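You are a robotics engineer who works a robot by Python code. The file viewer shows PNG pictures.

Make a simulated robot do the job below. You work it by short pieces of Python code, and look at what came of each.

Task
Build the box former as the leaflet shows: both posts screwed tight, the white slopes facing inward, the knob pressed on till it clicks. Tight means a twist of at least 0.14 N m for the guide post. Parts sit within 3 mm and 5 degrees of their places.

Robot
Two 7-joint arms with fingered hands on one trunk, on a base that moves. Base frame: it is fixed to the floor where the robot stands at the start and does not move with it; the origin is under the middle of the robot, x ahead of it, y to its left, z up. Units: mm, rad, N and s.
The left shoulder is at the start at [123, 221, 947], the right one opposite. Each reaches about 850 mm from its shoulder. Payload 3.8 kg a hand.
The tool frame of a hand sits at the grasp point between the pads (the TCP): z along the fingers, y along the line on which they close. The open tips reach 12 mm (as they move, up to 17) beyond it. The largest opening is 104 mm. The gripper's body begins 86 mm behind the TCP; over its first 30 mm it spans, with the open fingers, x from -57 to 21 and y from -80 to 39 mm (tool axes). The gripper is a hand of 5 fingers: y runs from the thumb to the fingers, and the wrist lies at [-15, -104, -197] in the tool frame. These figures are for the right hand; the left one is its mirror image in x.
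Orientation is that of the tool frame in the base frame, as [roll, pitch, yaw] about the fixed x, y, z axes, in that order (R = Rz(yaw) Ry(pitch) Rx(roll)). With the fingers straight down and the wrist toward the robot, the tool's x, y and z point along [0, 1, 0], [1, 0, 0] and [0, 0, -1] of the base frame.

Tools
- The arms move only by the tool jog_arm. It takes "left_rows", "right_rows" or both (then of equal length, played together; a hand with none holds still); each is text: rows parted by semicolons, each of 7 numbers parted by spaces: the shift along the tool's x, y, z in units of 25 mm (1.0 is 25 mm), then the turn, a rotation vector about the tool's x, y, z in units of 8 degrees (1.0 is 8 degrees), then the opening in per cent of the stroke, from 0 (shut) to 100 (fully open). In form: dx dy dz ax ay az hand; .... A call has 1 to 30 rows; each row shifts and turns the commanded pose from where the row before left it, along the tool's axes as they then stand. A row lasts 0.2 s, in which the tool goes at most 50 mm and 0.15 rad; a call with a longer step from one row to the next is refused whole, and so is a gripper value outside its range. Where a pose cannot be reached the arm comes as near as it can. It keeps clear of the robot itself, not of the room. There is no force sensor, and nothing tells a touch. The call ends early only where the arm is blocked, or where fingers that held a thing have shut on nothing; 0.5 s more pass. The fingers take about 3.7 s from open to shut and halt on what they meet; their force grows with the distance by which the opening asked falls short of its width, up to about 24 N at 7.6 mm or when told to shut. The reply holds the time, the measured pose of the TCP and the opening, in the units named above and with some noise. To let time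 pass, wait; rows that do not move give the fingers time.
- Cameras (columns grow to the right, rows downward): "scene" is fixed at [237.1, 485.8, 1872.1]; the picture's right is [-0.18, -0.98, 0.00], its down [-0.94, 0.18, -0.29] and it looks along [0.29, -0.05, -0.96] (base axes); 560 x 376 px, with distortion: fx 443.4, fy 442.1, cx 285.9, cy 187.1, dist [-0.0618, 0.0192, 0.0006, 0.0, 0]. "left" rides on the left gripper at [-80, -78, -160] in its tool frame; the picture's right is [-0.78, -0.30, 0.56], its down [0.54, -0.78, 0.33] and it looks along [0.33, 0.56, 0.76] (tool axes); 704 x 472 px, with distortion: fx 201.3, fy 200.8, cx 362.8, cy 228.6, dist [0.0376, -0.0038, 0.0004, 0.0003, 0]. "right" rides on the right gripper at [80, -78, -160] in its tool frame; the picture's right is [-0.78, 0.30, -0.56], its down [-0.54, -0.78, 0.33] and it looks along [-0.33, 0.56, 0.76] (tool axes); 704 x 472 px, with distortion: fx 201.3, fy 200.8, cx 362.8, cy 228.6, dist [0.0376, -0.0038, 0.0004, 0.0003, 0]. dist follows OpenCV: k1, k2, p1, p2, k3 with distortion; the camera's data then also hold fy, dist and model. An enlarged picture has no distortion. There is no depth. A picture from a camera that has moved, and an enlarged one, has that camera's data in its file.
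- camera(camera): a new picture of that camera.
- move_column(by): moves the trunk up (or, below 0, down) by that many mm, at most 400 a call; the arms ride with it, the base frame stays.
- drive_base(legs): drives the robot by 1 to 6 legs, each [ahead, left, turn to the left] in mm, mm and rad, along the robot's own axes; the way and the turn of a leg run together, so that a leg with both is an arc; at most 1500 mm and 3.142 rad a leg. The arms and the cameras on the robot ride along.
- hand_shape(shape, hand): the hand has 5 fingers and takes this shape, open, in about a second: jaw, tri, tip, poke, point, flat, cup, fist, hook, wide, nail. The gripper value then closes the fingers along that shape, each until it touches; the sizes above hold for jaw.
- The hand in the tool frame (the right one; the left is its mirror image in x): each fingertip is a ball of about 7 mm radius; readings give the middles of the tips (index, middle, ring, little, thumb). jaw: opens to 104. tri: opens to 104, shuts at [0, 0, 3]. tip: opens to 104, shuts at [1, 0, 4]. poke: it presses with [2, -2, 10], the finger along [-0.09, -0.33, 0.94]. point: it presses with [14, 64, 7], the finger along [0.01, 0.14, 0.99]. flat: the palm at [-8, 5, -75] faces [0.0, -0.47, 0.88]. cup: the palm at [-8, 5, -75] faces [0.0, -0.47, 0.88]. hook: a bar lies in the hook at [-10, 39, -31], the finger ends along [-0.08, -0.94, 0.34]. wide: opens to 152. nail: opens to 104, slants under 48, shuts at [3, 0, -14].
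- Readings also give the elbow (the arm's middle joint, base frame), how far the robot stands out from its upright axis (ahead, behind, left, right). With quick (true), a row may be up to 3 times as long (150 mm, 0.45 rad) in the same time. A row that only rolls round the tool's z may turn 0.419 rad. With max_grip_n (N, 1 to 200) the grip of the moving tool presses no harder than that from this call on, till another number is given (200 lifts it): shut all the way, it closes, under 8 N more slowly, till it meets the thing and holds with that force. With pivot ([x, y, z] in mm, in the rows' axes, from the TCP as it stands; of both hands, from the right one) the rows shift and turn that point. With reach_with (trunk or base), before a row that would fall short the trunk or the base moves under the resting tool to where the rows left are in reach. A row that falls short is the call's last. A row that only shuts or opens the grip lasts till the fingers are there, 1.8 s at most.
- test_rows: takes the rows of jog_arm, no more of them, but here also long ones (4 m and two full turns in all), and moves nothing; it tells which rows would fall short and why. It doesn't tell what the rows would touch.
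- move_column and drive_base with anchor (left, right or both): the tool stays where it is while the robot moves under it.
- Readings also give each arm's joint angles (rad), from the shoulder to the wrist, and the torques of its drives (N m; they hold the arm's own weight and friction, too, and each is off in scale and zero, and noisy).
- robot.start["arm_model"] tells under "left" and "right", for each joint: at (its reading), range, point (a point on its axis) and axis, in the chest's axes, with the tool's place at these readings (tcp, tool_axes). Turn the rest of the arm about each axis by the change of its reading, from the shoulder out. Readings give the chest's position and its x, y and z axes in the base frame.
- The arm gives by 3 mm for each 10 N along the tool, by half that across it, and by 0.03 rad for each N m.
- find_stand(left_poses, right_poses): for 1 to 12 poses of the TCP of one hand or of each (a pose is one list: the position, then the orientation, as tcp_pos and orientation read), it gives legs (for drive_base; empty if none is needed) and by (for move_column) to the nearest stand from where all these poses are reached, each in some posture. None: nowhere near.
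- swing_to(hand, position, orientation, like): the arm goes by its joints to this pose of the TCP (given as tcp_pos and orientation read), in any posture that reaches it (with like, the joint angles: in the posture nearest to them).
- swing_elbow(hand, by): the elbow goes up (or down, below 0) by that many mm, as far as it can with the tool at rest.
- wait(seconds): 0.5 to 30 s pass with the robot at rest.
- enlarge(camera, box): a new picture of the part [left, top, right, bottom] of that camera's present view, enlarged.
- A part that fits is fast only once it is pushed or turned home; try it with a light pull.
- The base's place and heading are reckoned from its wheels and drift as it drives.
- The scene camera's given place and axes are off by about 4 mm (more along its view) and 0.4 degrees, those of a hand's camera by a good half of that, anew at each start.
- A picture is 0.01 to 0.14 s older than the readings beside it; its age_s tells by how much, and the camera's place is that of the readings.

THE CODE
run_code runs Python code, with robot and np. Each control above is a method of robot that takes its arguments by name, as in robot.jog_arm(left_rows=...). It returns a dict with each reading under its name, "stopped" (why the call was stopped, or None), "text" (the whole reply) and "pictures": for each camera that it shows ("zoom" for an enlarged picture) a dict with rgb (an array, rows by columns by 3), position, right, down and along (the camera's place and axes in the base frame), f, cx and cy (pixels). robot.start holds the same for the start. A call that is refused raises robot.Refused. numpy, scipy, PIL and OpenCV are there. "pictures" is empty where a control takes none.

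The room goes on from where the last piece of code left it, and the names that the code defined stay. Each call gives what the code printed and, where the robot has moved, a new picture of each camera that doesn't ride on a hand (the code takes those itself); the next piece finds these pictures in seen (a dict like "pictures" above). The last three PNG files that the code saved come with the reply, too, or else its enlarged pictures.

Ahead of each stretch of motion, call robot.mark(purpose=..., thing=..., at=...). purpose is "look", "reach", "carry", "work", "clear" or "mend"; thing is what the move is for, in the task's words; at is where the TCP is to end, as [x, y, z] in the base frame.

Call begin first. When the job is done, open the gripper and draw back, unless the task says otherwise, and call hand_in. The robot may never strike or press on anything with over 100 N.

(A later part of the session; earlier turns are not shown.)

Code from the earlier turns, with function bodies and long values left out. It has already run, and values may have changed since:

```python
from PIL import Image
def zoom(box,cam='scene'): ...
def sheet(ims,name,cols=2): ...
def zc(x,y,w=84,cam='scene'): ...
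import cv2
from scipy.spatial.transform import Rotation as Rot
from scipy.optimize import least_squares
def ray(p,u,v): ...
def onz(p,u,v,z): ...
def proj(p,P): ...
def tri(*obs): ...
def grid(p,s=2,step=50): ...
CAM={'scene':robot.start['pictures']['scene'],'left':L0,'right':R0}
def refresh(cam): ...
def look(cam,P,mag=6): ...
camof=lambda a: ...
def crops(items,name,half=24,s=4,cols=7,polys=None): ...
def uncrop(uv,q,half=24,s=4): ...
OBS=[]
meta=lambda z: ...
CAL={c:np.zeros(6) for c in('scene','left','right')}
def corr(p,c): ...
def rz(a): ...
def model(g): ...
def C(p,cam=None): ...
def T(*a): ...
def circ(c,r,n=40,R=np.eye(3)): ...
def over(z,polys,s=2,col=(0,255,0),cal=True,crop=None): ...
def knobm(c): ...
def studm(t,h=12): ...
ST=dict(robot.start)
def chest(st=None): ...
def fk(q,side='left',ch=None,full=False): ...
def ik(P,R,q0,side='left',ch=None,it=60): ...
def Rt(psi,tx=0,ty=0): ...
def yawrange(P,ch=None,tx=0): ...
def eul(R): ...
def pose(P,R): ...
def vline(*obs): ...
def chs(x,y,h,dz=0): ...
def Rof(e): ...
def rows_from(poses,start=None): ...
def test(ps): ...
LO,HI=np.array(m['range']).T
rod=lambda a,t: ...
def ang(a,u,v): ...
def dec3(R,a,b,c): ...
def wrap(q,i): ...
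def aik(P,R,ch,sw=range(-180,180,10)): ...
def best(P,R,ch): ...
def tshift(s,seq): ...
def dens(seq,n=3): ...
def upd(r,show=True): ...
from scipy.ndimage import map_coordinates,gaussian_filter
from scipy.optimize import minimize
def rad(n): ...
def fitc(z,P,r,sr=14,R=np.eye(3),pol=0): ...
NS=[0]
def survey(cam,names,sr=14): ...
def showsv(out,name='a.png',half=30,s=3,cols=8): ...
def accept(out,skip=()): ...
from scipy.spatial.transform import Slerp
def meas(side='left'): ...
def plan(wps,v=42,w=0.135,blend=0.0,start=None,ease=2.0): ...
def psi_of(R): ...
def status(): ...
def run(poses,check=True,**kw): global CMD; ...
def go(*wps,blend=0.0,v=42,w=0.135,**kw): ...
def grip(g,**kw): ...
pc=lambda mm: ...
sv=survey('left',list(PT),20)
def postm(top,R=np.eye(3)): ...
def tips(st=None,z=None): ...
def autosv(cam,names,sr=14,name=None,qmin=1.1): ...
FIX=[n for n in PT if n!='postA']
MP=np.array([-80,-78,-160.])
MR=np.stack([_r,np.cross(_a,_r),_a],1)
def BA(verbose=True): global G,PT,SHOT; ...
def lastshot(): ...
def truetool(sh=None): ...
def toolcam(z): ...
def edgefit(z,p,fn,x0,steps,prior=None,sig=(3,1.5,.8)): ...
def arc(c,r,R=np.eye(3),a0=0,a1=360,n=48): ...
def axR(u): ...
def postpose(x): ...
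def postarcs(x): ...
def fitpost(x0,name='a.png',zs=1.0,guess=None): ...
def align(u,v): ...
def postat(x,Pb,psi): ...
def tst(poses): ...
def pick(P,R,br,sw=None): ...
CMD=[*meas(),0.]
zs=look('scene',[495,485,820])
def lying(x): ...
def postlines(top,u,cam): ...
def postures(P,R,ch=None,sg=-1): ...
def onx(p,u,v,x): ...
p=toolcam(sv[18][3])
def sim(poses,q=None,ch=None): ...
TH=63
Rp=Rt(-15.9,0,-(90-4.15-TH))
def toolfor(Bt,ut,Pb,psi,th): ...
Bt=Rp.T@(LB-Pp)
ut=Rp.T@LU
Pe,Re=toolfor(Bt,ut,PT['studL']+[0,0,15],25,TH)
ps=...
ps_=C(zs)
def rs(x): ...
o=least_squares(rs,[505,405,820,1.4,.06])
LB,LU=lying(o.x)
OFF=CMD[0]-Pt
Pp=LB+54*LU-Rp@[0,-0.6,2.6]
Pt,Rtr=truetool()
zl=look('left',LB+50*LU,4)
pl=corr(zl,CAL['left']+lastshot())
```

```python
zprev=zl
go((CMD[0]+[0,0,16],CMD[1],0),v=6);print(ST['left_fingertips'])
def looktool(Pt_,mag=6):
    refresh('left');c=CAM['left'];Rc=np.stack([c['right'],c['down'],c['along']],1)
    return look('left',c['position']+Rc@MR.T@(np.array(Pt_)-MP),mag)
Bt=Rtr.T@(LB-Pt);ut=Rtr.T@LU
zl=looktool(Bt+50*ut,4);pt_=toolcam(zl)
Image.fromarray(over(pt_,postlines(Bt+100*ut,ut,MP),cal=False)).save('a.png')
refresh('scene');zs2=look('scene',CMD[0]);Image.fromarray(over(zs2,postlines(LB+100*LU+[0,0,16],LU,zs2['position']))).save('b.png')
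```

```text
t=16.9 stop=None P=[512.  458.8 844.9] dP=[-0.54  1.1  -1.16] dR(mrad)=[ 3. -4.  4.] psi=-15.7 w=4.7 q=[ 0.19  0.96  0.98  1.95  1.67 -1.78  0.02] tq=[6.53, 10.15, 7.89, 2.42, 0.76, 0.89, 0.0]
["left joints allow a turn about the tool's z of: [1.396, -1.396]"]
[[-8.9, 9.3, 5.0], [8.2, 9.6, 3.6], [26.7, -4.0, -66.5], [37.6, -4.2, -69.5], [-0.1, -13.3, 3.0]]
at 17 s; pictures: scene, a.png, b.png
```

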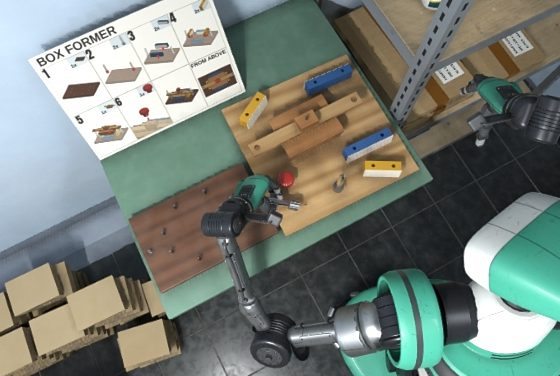

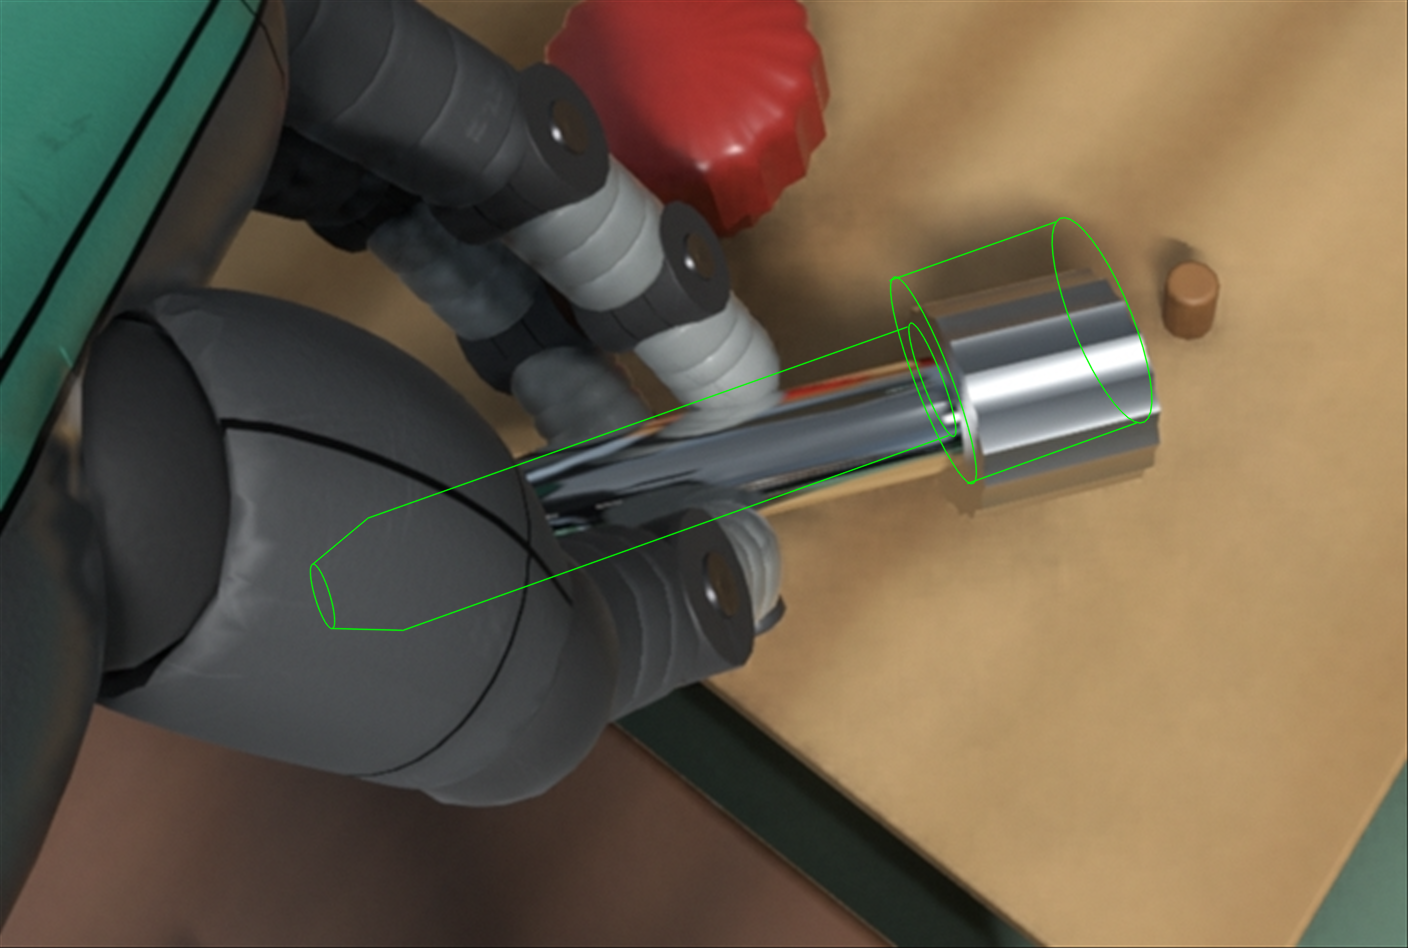

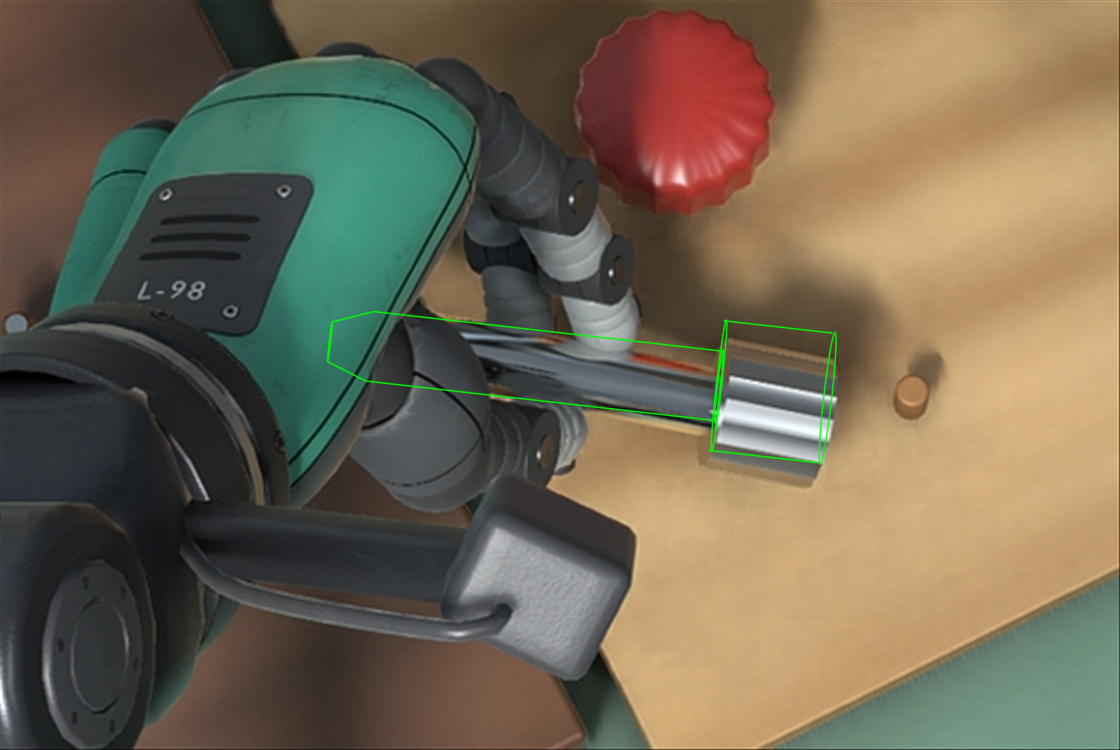

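```python
s=autosv('left',FIX,sr=20);BA(False);Pt,Rtr=truetool()
def fitaxis(pts,lines,b0,u0,prior=None):
    """pts: (cam,s,(u,v),sigma); lines: (cam,(u,v),sigma) on the axis"""
    Ra=axR(u0) if abs(u0[0])<.9 else None
    def un(x):
        u=Ra@[x[3],x[4],1];return x[:3],u/np.linalg.norm(u)
    def rs(x):
        b,u=un(x);r=[(proj(p,b+s_*u)-q)/sg for p,s_,q,sg in pts]
        for p,q,sg in lines:
            a=proj(p,b);d=proj(p,b+100*u)-a;d/=np.linalg.norm(d);e=np.array(q)-a;r.append([(d[0]*e[1]-d[1]*e[0])/sg])
        if prior:r.append(prior(b,u))
        return np.concatenate(r)
    o=least_squares(rs,np.r_[b0,0,0]);print('res',o.fun);return un(o.x)
pl=corr(zl,CAL['left']+lastshot());p2=C(zs2)
b,u=fitaxis([(pl,22,(471,206),1.5),(pl,0,(557.5,185),1.5),(p2,22,(356,200),1),(p2,0,(411.5,212),1)],[(p2,(250,180),1),(pl,(265,260),1.5)],LB,LU)
Bt=Rtr.T@(b-Pt);ut=Rtr.T@u;print(b,u,Bt,ut,np.degrees(np.arctan2(ut[0],-ut[2])),Bt+54*ut)
OFF=CMD[0]-Pt
TH=np.degrees(np.arctan2(ut[0],-ut[2]))
Pe,Re=toolfor(Bt,ut,PT['studL']+[0,0,18],30,TH)
robot.mark(purpose='carry',thing='guide post',at=[float(a) for a in Pe-[0,0,22]])
Rm=Slerp([0,1],Rot.from_matrix([CMD[1],Re]))(0.25).as_matrix()
ps=plan([(CMD[0]+[0,10,65],Rm,0,25),(Pe+[0,0,14],Re,0),(Pe+OFF,Re,0,10)],36,.12,blend=1.2)
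for (q,el,wr),(P,R,g) in list(zip(sim(ps),ps))[::2]: print(q,el.round(),wr.round(),(P+R@[-85,-86,-171]).round(),(P+R@Bt).round())
print(len(ps),tst(ps+[(*toolfor(Bt,ut,PT['studL']-[0,0,4],a,TH),25) for a in range(30,-60,-15)]))
```

```text
used [('pR2', (3.0, 4.0)), ('pNR', (3.0, 10.0)), ('b1a', (4.0, -1.0)), ('b1b', (4.0, -2.0)), ('b2b', (2.0, -1.0)), ('y1a', (5.0, -2.0)), ('y1b', (5.0, -3.0)), ('y2a', (2.0, 0.0)), ('y2b', (1.0, 0.0)), ('ph_l', (1.0, -0.0)), ('ph_r', (3.0, -2.0))]
rms 0.4288559918661047 [('ph_l', 'scene', 5, array([ 0.43, -3.14]))] last shot [-0.36  0.01  0.58  0.55 -0.36  0.5 ]
res [-0.03  0.19 -0.55 -0.73  1.14  1.21 -0.93  0.01 -0.42  0.03]
[492.81 407.07 832.45] [0.36 0.93 0.09] [-46.25  -4.41  32.2 ] [ 0.88  0.09 -0.46] 62.308053818164794 [1.37 0.44 7.21]
[ 0.19  0.99  0.98  1.96  1.66 -1.79  0.04] [200. 520. 804.] [ 436.  568. 1029.] [ 427.  464. 1041.] [494. 407. 837.]
[ 0.18  1.1   1.02  2.02  1.57 -1.82  0.14] [207. 535. 836.] [ 431.  532. 1078.] [ 431.  428. 1071.] [498. 413. 859.]
[ 0.17  1.22  1.05  2.06  1.45 -1.89  0.19] [214. 545. 868.] [ 427.  500. 1115.] [ 436.  400. 1087.] [499. 435. 876.]
[ 0.13  1.23  1.11  2.07  1.24 -1.96  0.1 ] [210. 546. 872.] [ 420.  499. 1120.] [ 439.  408. 1072.] [493. 492. 873.]
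[ 0.06  1.2   1.16  2.08  0.99 -1.97 -0.04] [201. 545. 867.] [ 418.  504. 1112.] [ 443.  427. 1045.] [484. 554. 868.]
[-0.02  1.17  1.19  2.08  0.74 -1.91 -0.15] [189. 543. 859.] [ 419.  513. 1093.] [ 450.  454. 1012.] [474. 619. 865.]
[-0.11  1.12  1.2   2.07  0.49 -1.8  -0.23] [175. 540. 852.] [ 425.  529. 1066.] [459. 491. 974.] [464. 684. 864.]
[-0.2   1.08  1.19  2.02  0.24 -1.64 -0.23] [161. 536. 846.] [ 433.  551. 1030.] [469. 536. 933.] [453. 747. 864.]
[-0.24  1.06  1.16  1.99  0.15 -1.57 -0.2 ] [153. 534. 842.] [ 437.  563. 1008.] [472. 557. 909.] [448. 772. 856.]
18 ok
at 17 s; pictures: scene, 430_zoom.png, 431_zoom.png, 432_zoom.png
```

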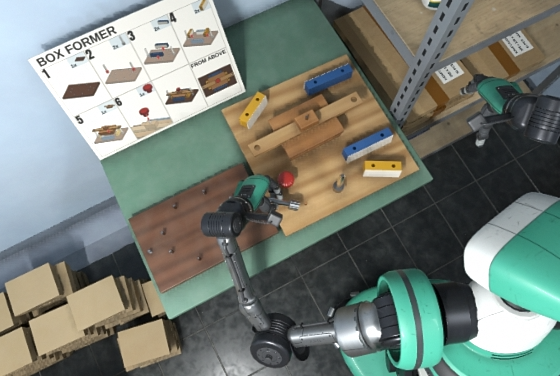

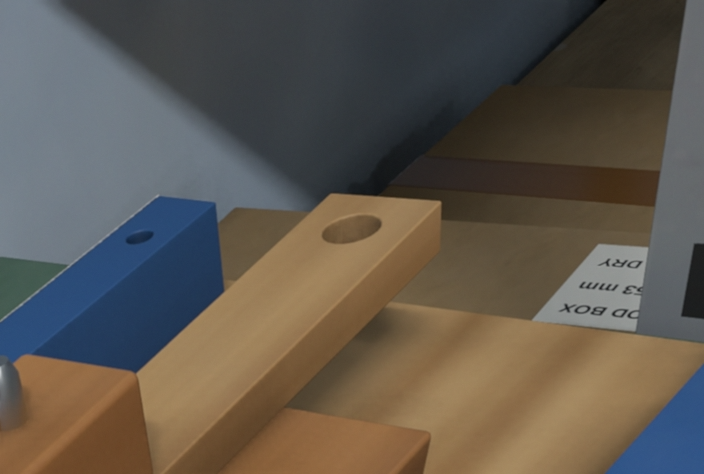

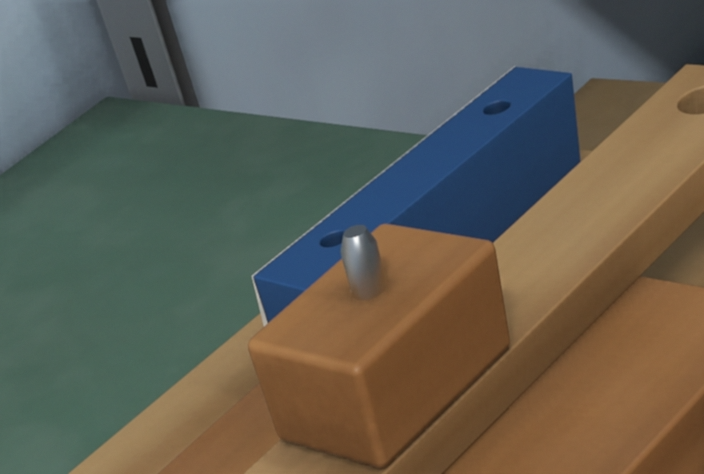

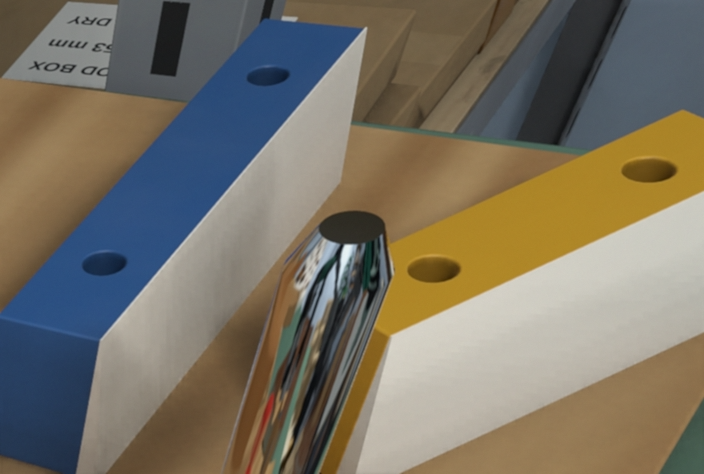

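```python
k=163/167.2;Bt=MP+(Bt+54*ut-MP)*k-54*ut;print(Bt)
Pe,Re=toolfor(Bt,ut,PT['studL']+[0,0,16],30,TH)
ps=plan([(CMD[0]+[0,10,65],Rm,0,25),(Pe+[0,0,16],Re,0),(Pe+OFF,Re,0,8)],34,.11,blend=1.2)
run(ps);print(ST['left_fingertips'],ST['left_elbow'])
s=autosv('left',FIX,sr=25);BA();Pt,Rtr=truetool();print('true',Pt,'cmd',CMD[0])
b=Pt+Rtr@Bt;u=Rtr@ut
zl=look('left',b+25*u,3.5);pl=corr(zl,CAL['left']+lastshot());refresh('scene');zs2=look('scene',b+40*u);p2=C(zs2)
Image.fromarray(over(pl,postlines(b+100*u,u,pl['position'])+studm(PT['studL'],13),cal=False)).save('a.png')
Image.fromarray(over(p2,postlines(b+100*u,u,p2['position'])+studm(PT['studL'],13),cal=False)).save('b.png')
Image.fromarray(CAM['left']['rgb']).save('c.png')
```

```text
[-48.29  -6.38  28.  ]
t=21.2 stop=None P=[448.8 769.7 907.4] dP=[-1.75 -0.24 -0.6 ] dR(mrad)=[2. 1. 2.] psi=30.1 w=4.5 q=[-0.23  1.04  1.15  1.98  0.13 -1.54 -0.2 ] tq=[3.6, 9.17, 9.79, 2.2, -1.62, 0.98, -0.04]
["left joints allow a turn about the tool's z of: [1.571, -3.491]"]
[[-10.1, 10.4, 5.3], [8.2, 9.6, 3.6], [26.7, -4.0, -66.5], [37.6, -4.2, -69.5], [-0.7, -12.8, 2.8]] [149.8, 530.4, 839.7]
used [('pL1', (5.0, -2.0)), ('pL2', (6.0, -2.0)), ('pFL', (7.0, -4.0)), ('pNL', (11.0, 0.0))]
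bx=489.2±0.6, by=642.0±0.5, ba=17.6±0.1, zp=840.7±0.6, zs=833.9±0.6, ds=137.0±0.2, dy=90.7±0.1, hy=25.0±0.0, db=70.6±0.1, hb=40.0±0.1, zw=844.4±0.6, zpost=909.0±0.6, zbar=864.4±0.6, zpin=900.7±0.6, Ax=499.6±0.6, Ay=386.6±0.4, Bx=525.2±0.6, By=300.2±0.5, b1x=620.5±0.7, b1y=205.1±0.6, b1a=16.4±0.1, b2x=819.9±0.9, b2y=262.6±0.7, b2a=15.2±0.1, y1x=551.6±0.7, y1y=183.9±0.6, y1a=-11.8±0.1, y2x=768.0±0.8, y2y=474.3±0.5, y2a=48.6±0.1, ux=689.3±0.7, uy=349.7±0.5, ua=18.2±0.1
{'scene': array([ 4.54,  4.06,  5.22,  0.39, -3.48, -1.83]), 'left': array([-0.71,  1.86, -2.39, -0.66, -0.72,  4.36]), 'right': array([ 0.04, -1.54, -2.07, -1.07,  0.96, -1.25])}
rms 0.42483112095813175 [('ph_l', 'scene', 5, array([ 0.44, -3.14]))] last shot [-0.15  0.01  0.03 -0.8  -0.83 -0.39]
true [449.16 771.17 906.15] cmd [450.55 769.94 908.  ]
at 21 s; pictures: scene, a.png, b.png, c.png
```

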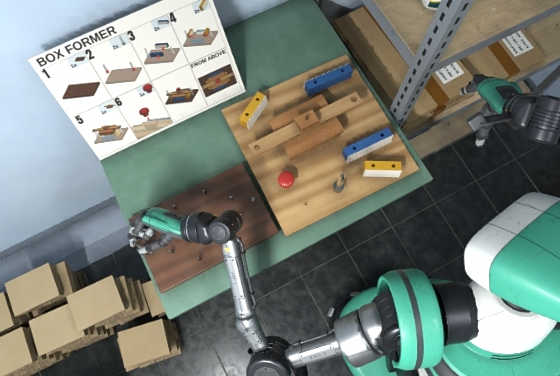

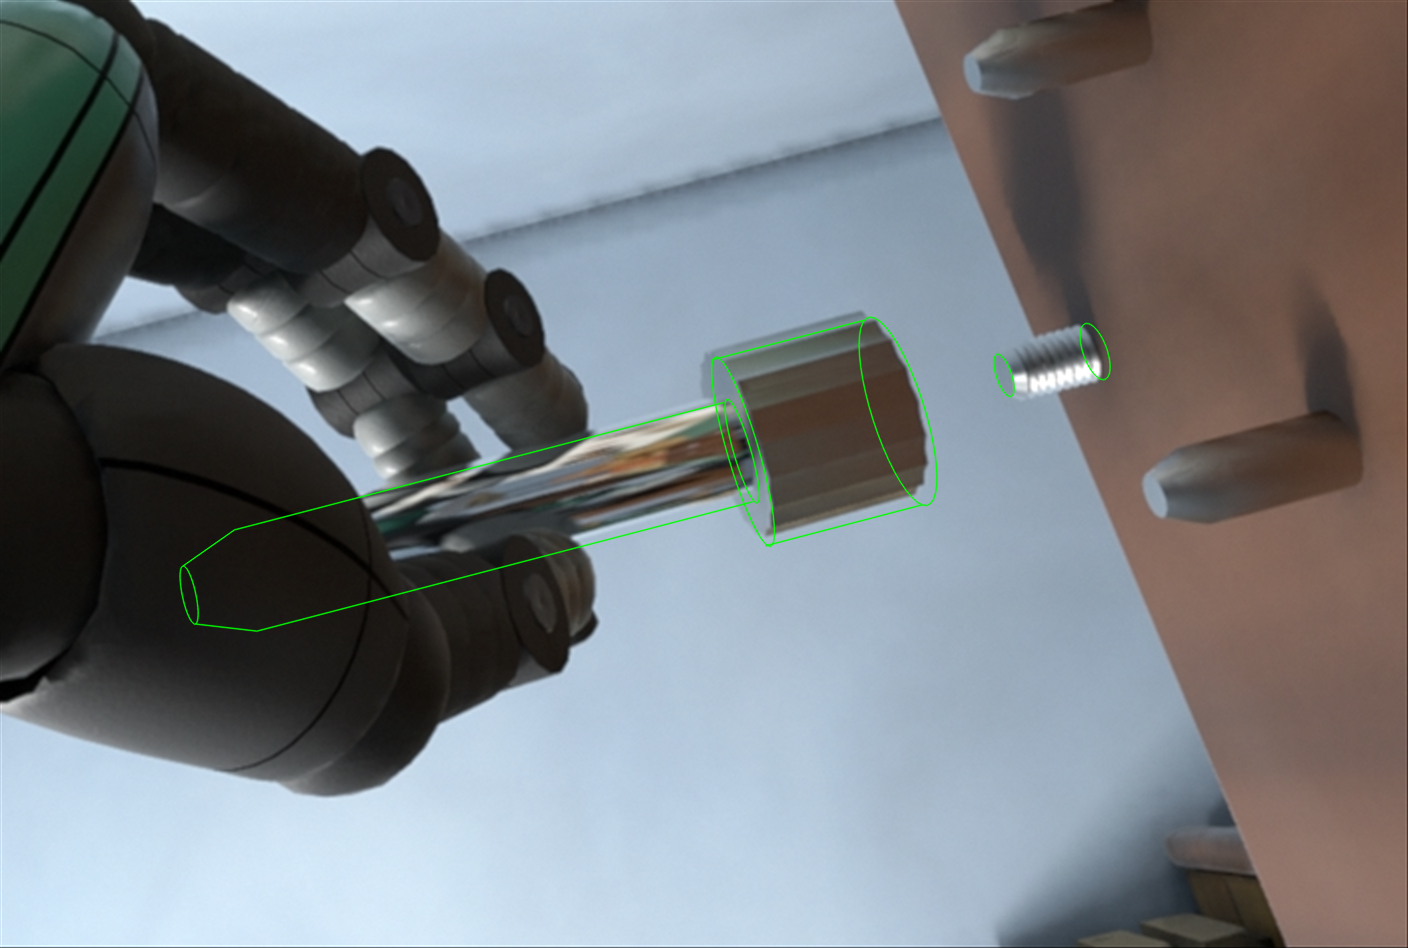

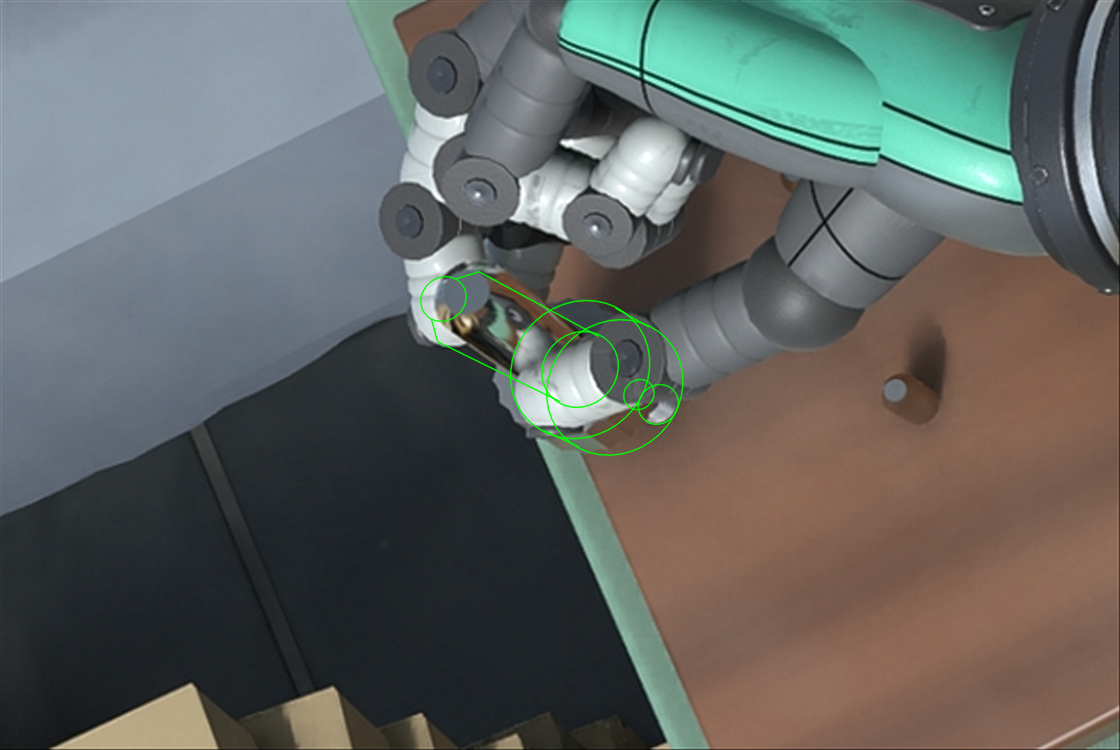

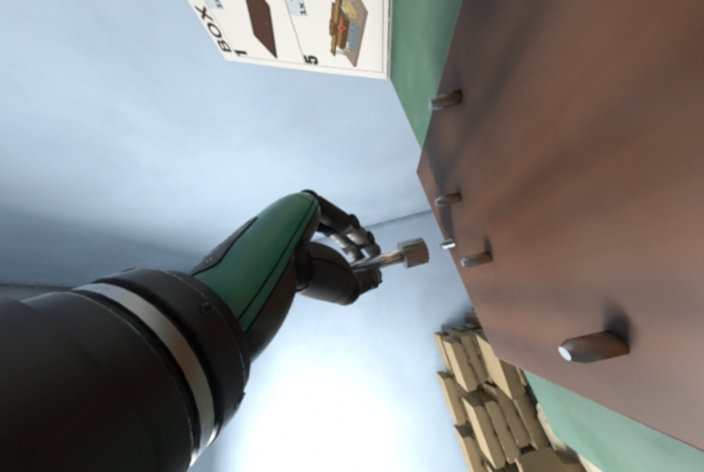

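```python
def multifit(views,b0,u0,prior=None,sig=(2.5,1.0),st=(.5,.5,.5,.008,.008)):
    """views: (pic,cam,fn(b,u,campos)->[(P,T,w)])"""
    Ra=axR(u0);x=np.r_[b0,0,0];st=np.array(st)
    def un(x):
        u=Ra@[x[3],x[4],1];return x[:3],u/np.linalg.norm(u)
    for sg in sig:
        ims=[gaussian_filter(np.sqrt(z['rgb'].astype(float)+5),(sg,sg,0)) for z,_,_ in views]
        def cost(y):
            b,u=un(x+y*st);tot=0
            for im,(z,p,fn) in zip(ims,views):
                samp=lambda q:np.stack([map_coordinates(im[...,k],[q[...,1],q[...,0]],order=1,mode='nearest') for k in range(3)],-1)
                for P,Tn,w in fn(b,u,p['position']):
                    q=proj(p,P);t=proj(p,P+.01*Tn)-q;n=np.c_[t[:,1],-t[:,0]];n/=np.linalg.norm(n,axis=1)[:,None]
                    tot+=w*np.sqrt(np.linalg.norm(samp(q+sg*n)-samp(q-sg*n),axis=1)+.05).mean()
            return -tot+(prior(b,u) if prior else 0)
        o=minimize(cost,np.zeros(5),method='Nelder-Mead',options=dict(initial_simplex=np.vstack([np.zeros(5),np.eye(5)*sg/2.5]),xatol=.01,fatol=1e-4,maxfev=1200));x=x+o.x*st
    return (*un(x),-o.fun)
def sil(b,u,c,s0,s1,r):
    d=np.cross(u,b-c);d/=np.linalg.norm(d);S=np.linspace(s0,s1,16)[:,None]
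    return np.vstack([b+S*u+r*d,b+S*u-r*d]),np.tile(u,(32,1))
def azof(b,u,c):
    R=axR(u);d=R.T@(c-b);return R,np.degrees(np.arctan2(d[1],d[0]))
def f_side(b,u,c):
    R,az=azof(b,u,c);return [(*sil(b,u,c,2,20,13.1),1),(*sil(b,u,c,27,42,6.9),.4),(*arc(b,13.1,R,az-80,az+80),1),(*arc(b+22*u,13.1,R,az-80,az+80),1)]
def f_top(b,u,c):
    R,az=azof(b,u,c);return [(*arc(b+100*u,4.05,R),1),(*arc(b+22*u,13.1,R,95,170),.7)]
b,u=fitaxis([(pl,22,(366.5,224.5),1),(pl,0,(445.5,203),1),(p2,22,(283,185),1),(p2,100,(231.5,146.5),.5)],[],b,u);print(b,np.degrees(u[:2]))
zl=look('left',b+12*u,6);pl=corr(zl,CAL['left']+lastshot())
b,u,q=multifit([(zl,pl,f_side),(zs2,p2,f_top)],b,u);print(b,np.degrees(u[:2]),q,'stud',PT['studL'])
Bt=Rtr.T@(b-Pt);ut=Rtr.T@u;print(Bt,ut,Bt+54*ut,np.degrees(np.arctan2(ut[0],-ut[2])))
Image.fromarray(over(pl,postlines(b+100*u,u,pl['position'])+studm(PT['studL'],13),cal=False)).save('a.png')
Image.fromarray(over(p2,[a[0] for a in f_top(b,u,p2['position'])]+[circ(b,13.1,R=axR(u))]+studm(PT['studL'],13)[1:],s=5,cal=False,crop=(b+40*u,450,350))).save('b.png')
```

```text
res [ 2.25 -0.82 -2.34  0.87  0.66 -0.15 -0.14  0.05]
[446.93 776.6  849.61] [ 0.25 -4.3 ]
[447.54 777.36 849.81] [ 0.63 -4.99] 7.218005279753936 stud [447.68 772.56 833.9 ]
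[-47.04  -3.37  31.48] [ 0.85  0.06 -0.53] [-1.4  -0.37  2.77] 57.82315486486589
at 21 s; pictures: a.png, b.png
```

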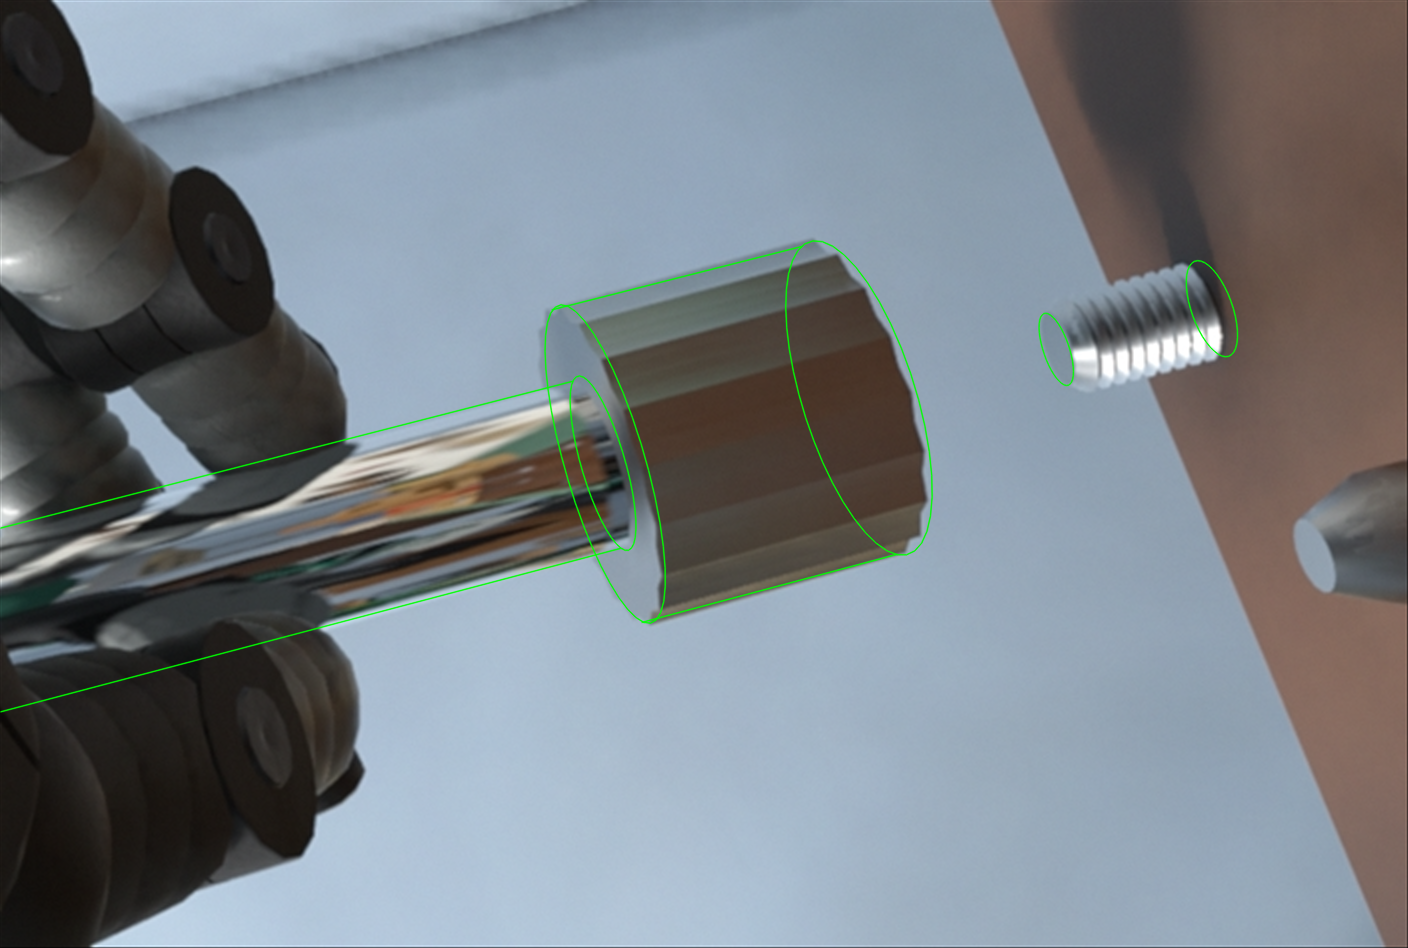

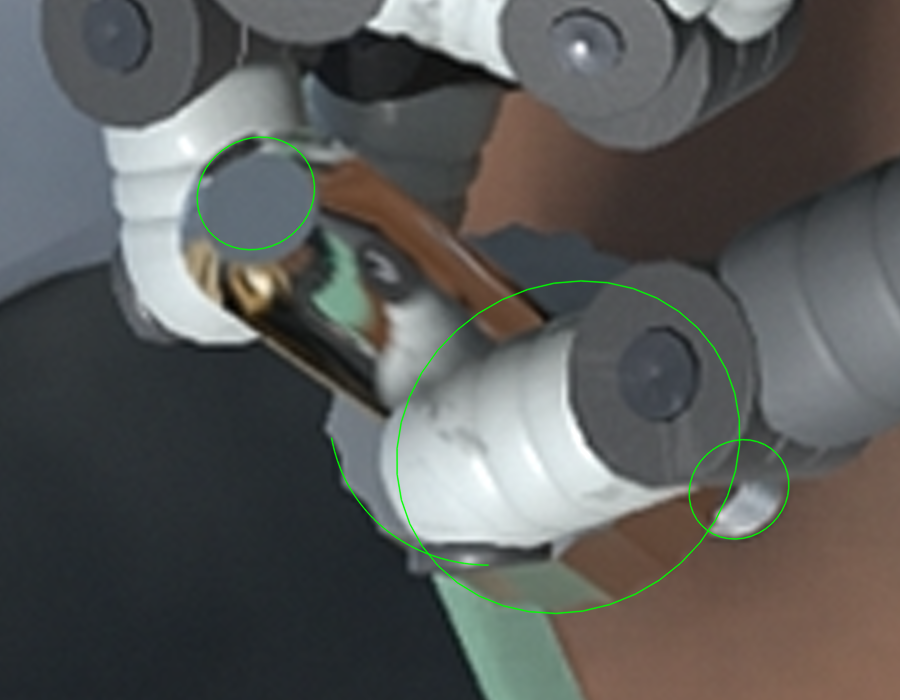

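```python
b=np.array([447.45,777.1,849.9]);u=np.array([np.radians(-.05),np.radians(-4.6),1]);u/=np.linalg.norm(u)
Bt=Rtr.T@(b-Pt);ut=Rtr.T@u
def moveobj(b,u,b2,dpsi=0):
    """command that takes the held thing's point b to b2 and its axis u upright"""
    D=rz(np.radians(dpsi))@align(u,[0,0,1.]);return np.array(b2)+D@(Pt-b)+(CMD[0]-Pt),D@CMD[1]
P,R=moveobj(b,u,PT['studL']+[0,0,2.5])
go((P,R,0),v=5,w=.04);print(ST['left_fingertips'])
def locate(names=None,sr=20):
    global Pt,Rtr
    s=autosv('left',names or FIX,sr=sr)
    if any(o[1]=='left' and o[2]==NS[0] for o in OBS): BA(False);sh=lastshot()
    else: sh=np.zeros(6)
    Pt,Rtr=truetool(sh);print('true',Pt,'true-cmd',Pt-CMD[0],'rot',(Rot.from_matrix(Rtr@CMD[1].T).as_rotvec()*1000).round(0));return sh
def sidefit():
    global b,u,zl,pl,zs2,p2
    sh=locate(['pL1','pL2','pFL','pNL','pNR','pFR']);b=Pt+Rtr@Bt;u=Rtr@ut
    zl=look('left',b+12*u,6);pl=corr(zl,CAL['left']+sh);refresh('scene');zs2=look('scene',b+40*u);p2=C(zs2)
    uv=fitc(zs2,b+100*u,4.1,10,pol=1)[0]
    b,u,q=multifit([(zl,pl,f_side),(zs2,p2,lambda b,u,c:f_top(b,u,c)[1:])],b,u,prior=lambda b,u:.1*np.sum((proj(p2,b+100*u)-uv)**2),sig=(4,2,1))
    print('b-stud',b-PT['studL'],'tilt',np.degrees(u[:2]),q,'tool',Rtr.T@(b-Pt),Rtr.T@u)
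    Image.fromarray(over(pl,postlines(b+100*u,u,pl['position'])+studm(PT['studL'],12.5),cal=False)).save('a.png')
    Image.fromarray(over(p2,postm(b+100*u,axR(u))+studm(PT['studL'],12.5)[1:],s=5,cal=False,crop=(b+40*u,450,350))).save('b.png')
sidefit()
```

```text
t=22.5 stop=None P=[449.7 771.  892.6] dP=[-1.13  1.07 -2.2 ] dR(mrad)=[-3.  0.  0.] psi=30.3 w=4.5 q=[-0.21  1.04  1.15  1.95  0.2  -1.57 -0.21] tq=[4.42, 10.28, 9.95, 2.42, -1.47, 0.84, -0.07]
["left joints allow a turn about the tool's z of: [1.571, -3.491]"]
[[-10.1, 10.4, 5.3], [8.2, 9.6, 3.6], [26.7, -4.0, -66.5], [37.6, -4.2, -69.5], [-0.7, -12.8, 2.8]]
used [('pL1', (2.0, 13.0)), ('pL2', (0.0, 13.0)), ('pFL', (1.0, 18.0)), ('pNL', (-9.0, 23.0))]
rms 0.433695230988901 [('ph_l', 'scene', 5, array([ 0.4, -3.2]))] last shot [ 0.21 -1.18 -0.45 -1.6  -4.17 -1.02]
true [449.48 771.73 892.65] true-cmd [-1.35  1.81 -2.14] rot [ 1. -2.  3.]
b-stud [1.06 0.77 1.89] tilt [-0.12 -1.02] 5.80731126315524 tool [-46.94  -3.33  31.4 ] [ 0.84  0.04 -0.54]
at 22 s; pictures: scene, a.png, b.png
```

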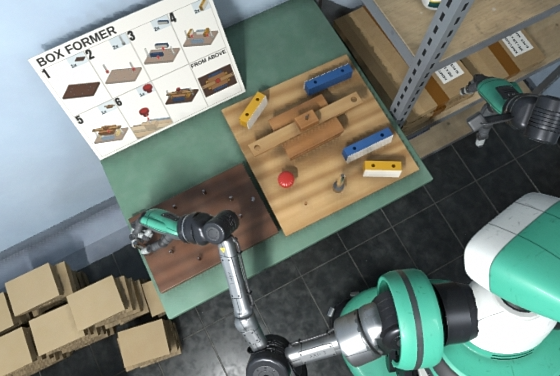

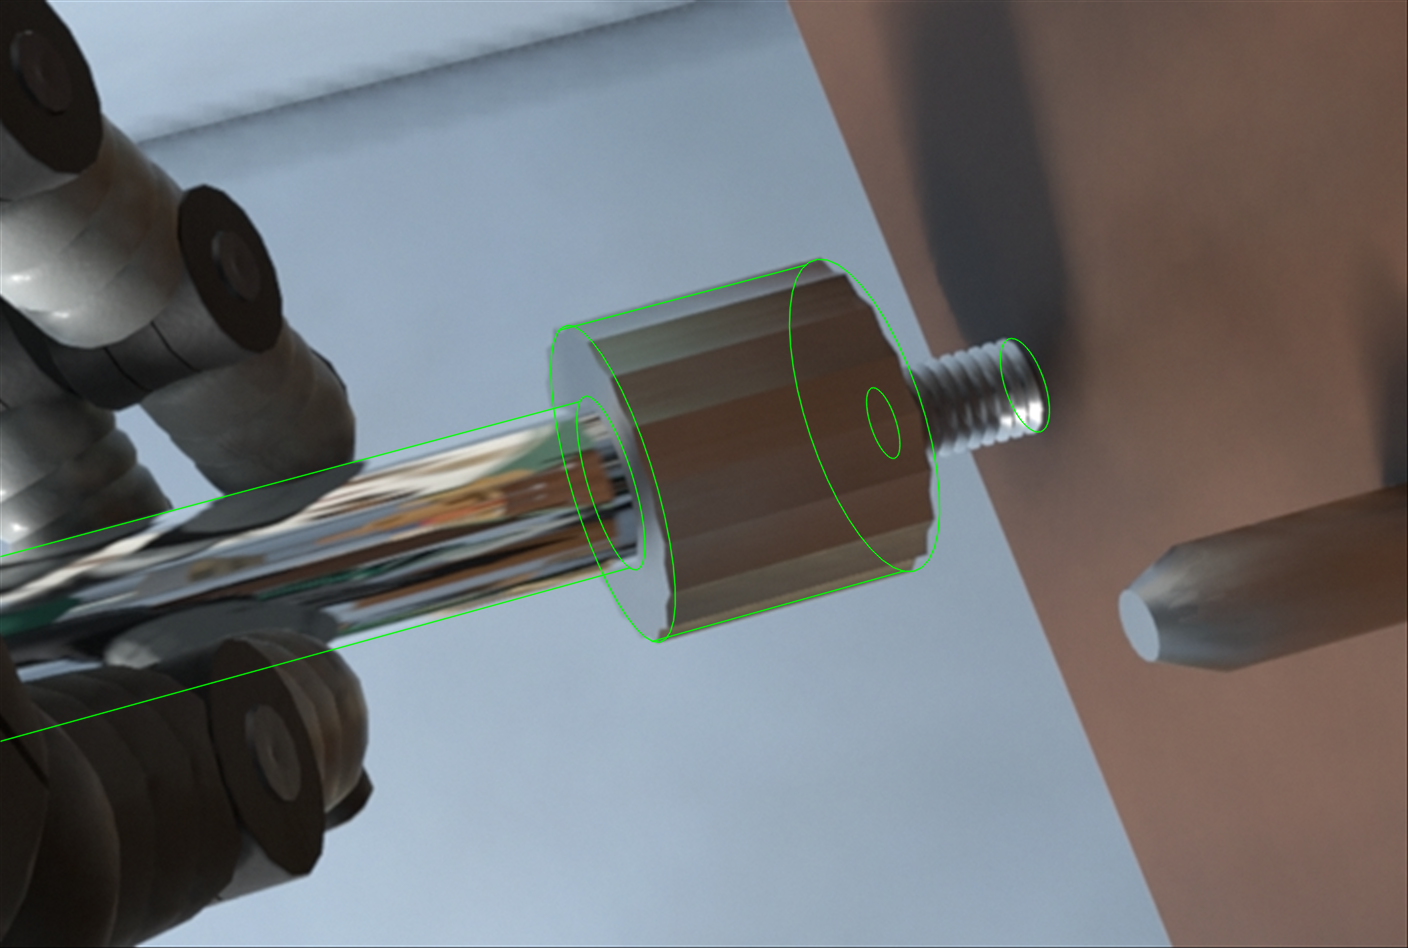

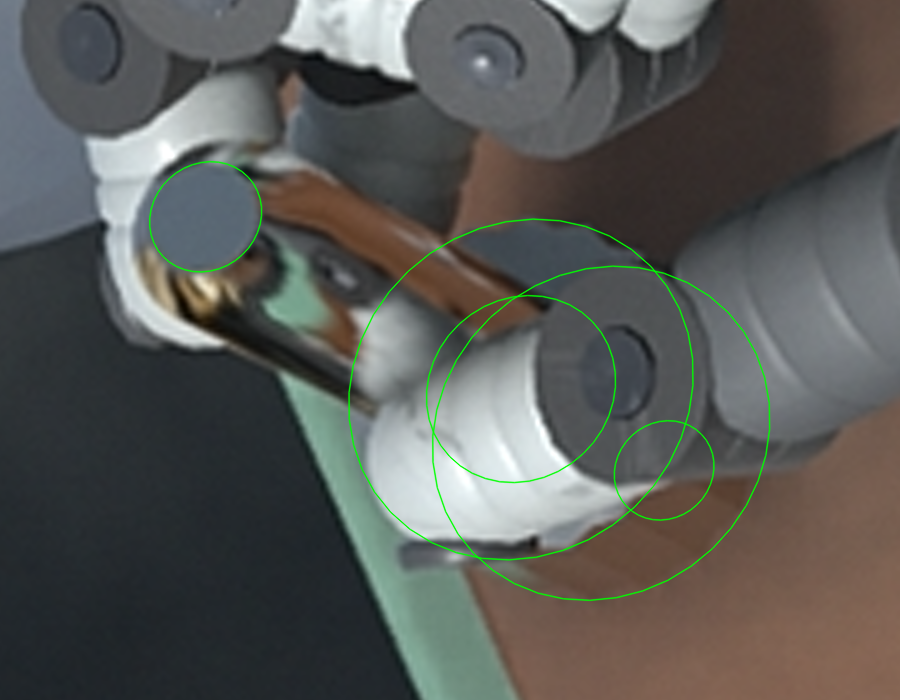

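```python
OBS[:]=[o for o in OBS if not(o[1]=='left' and o[2]==NS[0]) and not(o[0]=='ph_l' and o[1]=='scene')]
Bt=Rtr.T@(b-Pt);ut=Rtr.T@u
sidefit()
```

```text
used [('pL1', (4.0, 7.0)), ('pL2', (3.0, 8.0)), ('pFL', (3.0, 10.0)), ('pNL', (-2.0, 15.0))]
rms 0.3862033771187885 [] last shot [ 0.18 -1.15 -0.44 -1.59 -3.88 -1.13]
true [449.45 771.74 892.63] true-cmd [-1.38  1.81 -2.17] rot [ 1. -2.  3.]
b-stud [1.02 0.65 1.87] tilt [-0.03 -0.96] 5.796955822857424 tool [-46.97  -3.4   31.32] [ 0.84  0.04 -0.54]
at 22 s; pictures: a.png, b.png
```

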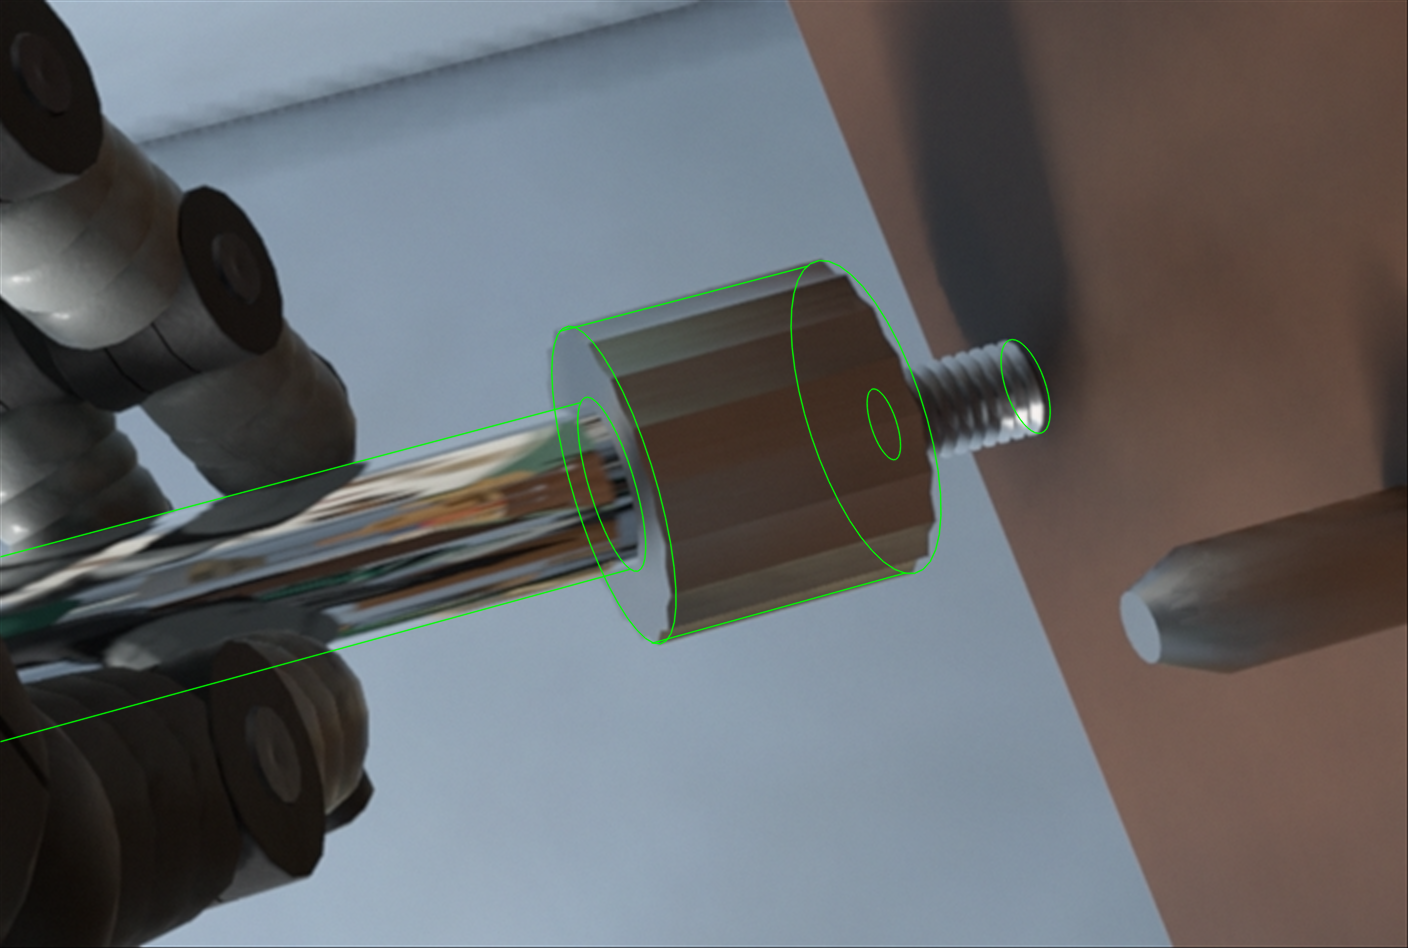

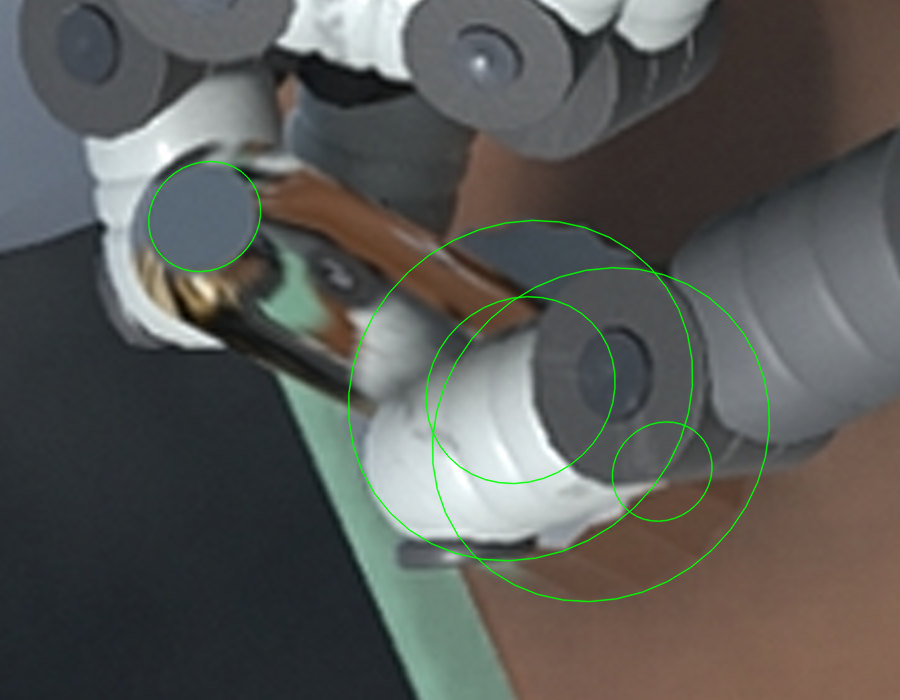

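```python
Bt=Rtr.T@(b-Pt);ut=Rtr.T@u
P1,R=moveobj(b,u,PT['studL']+[0.1,-0.1,1.0]);P2=P1-[0,0,6]
go((P1,R,0,1),(P2,R,0,2));print(ST['left_fingertips'])
sidefit()
```

```text
t=23.9 stop=None P=[449.4 770.3 886.2] dP=[-0.53  0.17 -1.75] dR(mrad)=[2. 1. 2.] psi=30.4 w=5.6 q=[-0.21  1.04  1.14  1.95  0.21 -1.57 -0.21] tq=[3.55, 9.48, 9.59, 2.7, -1.62, 0.8, -0.01]
["left joints allow a turn about the tool's z of: [1.571, -3.491]"]
[[-10.1, 10.4, 5.3], [8.2, 9.6, 3.6], [26.7, -4.0, -66.5], [37.6, -4.2, -69.5], [-0.5, -13.1, 3.4]]
used [('pL1', (-5.0, -5.0)), ('pL2', (-5.0, -3.0)), ('pFL', (-4.0, -11.0)), ('pNL', (-3.0, 1.0))]
rms 0.3843036994687575 [] last shot [ 0.57  0.38  0.68 -0.85  1.04 -1.53]
true [448.79 771.58 886.99] true-cmd [-1.14  1.45 -0.96] rot [4. 1. 3.]
b-stud [-0.71 -0.11 -3.82] tilt [0.95 0.24] 5.576270930685141 tool [-46.82  -3.98  31.45] [ 0.84  0.06 -0.54]
at 24 s; pictures: scene, a.png, b.png
```

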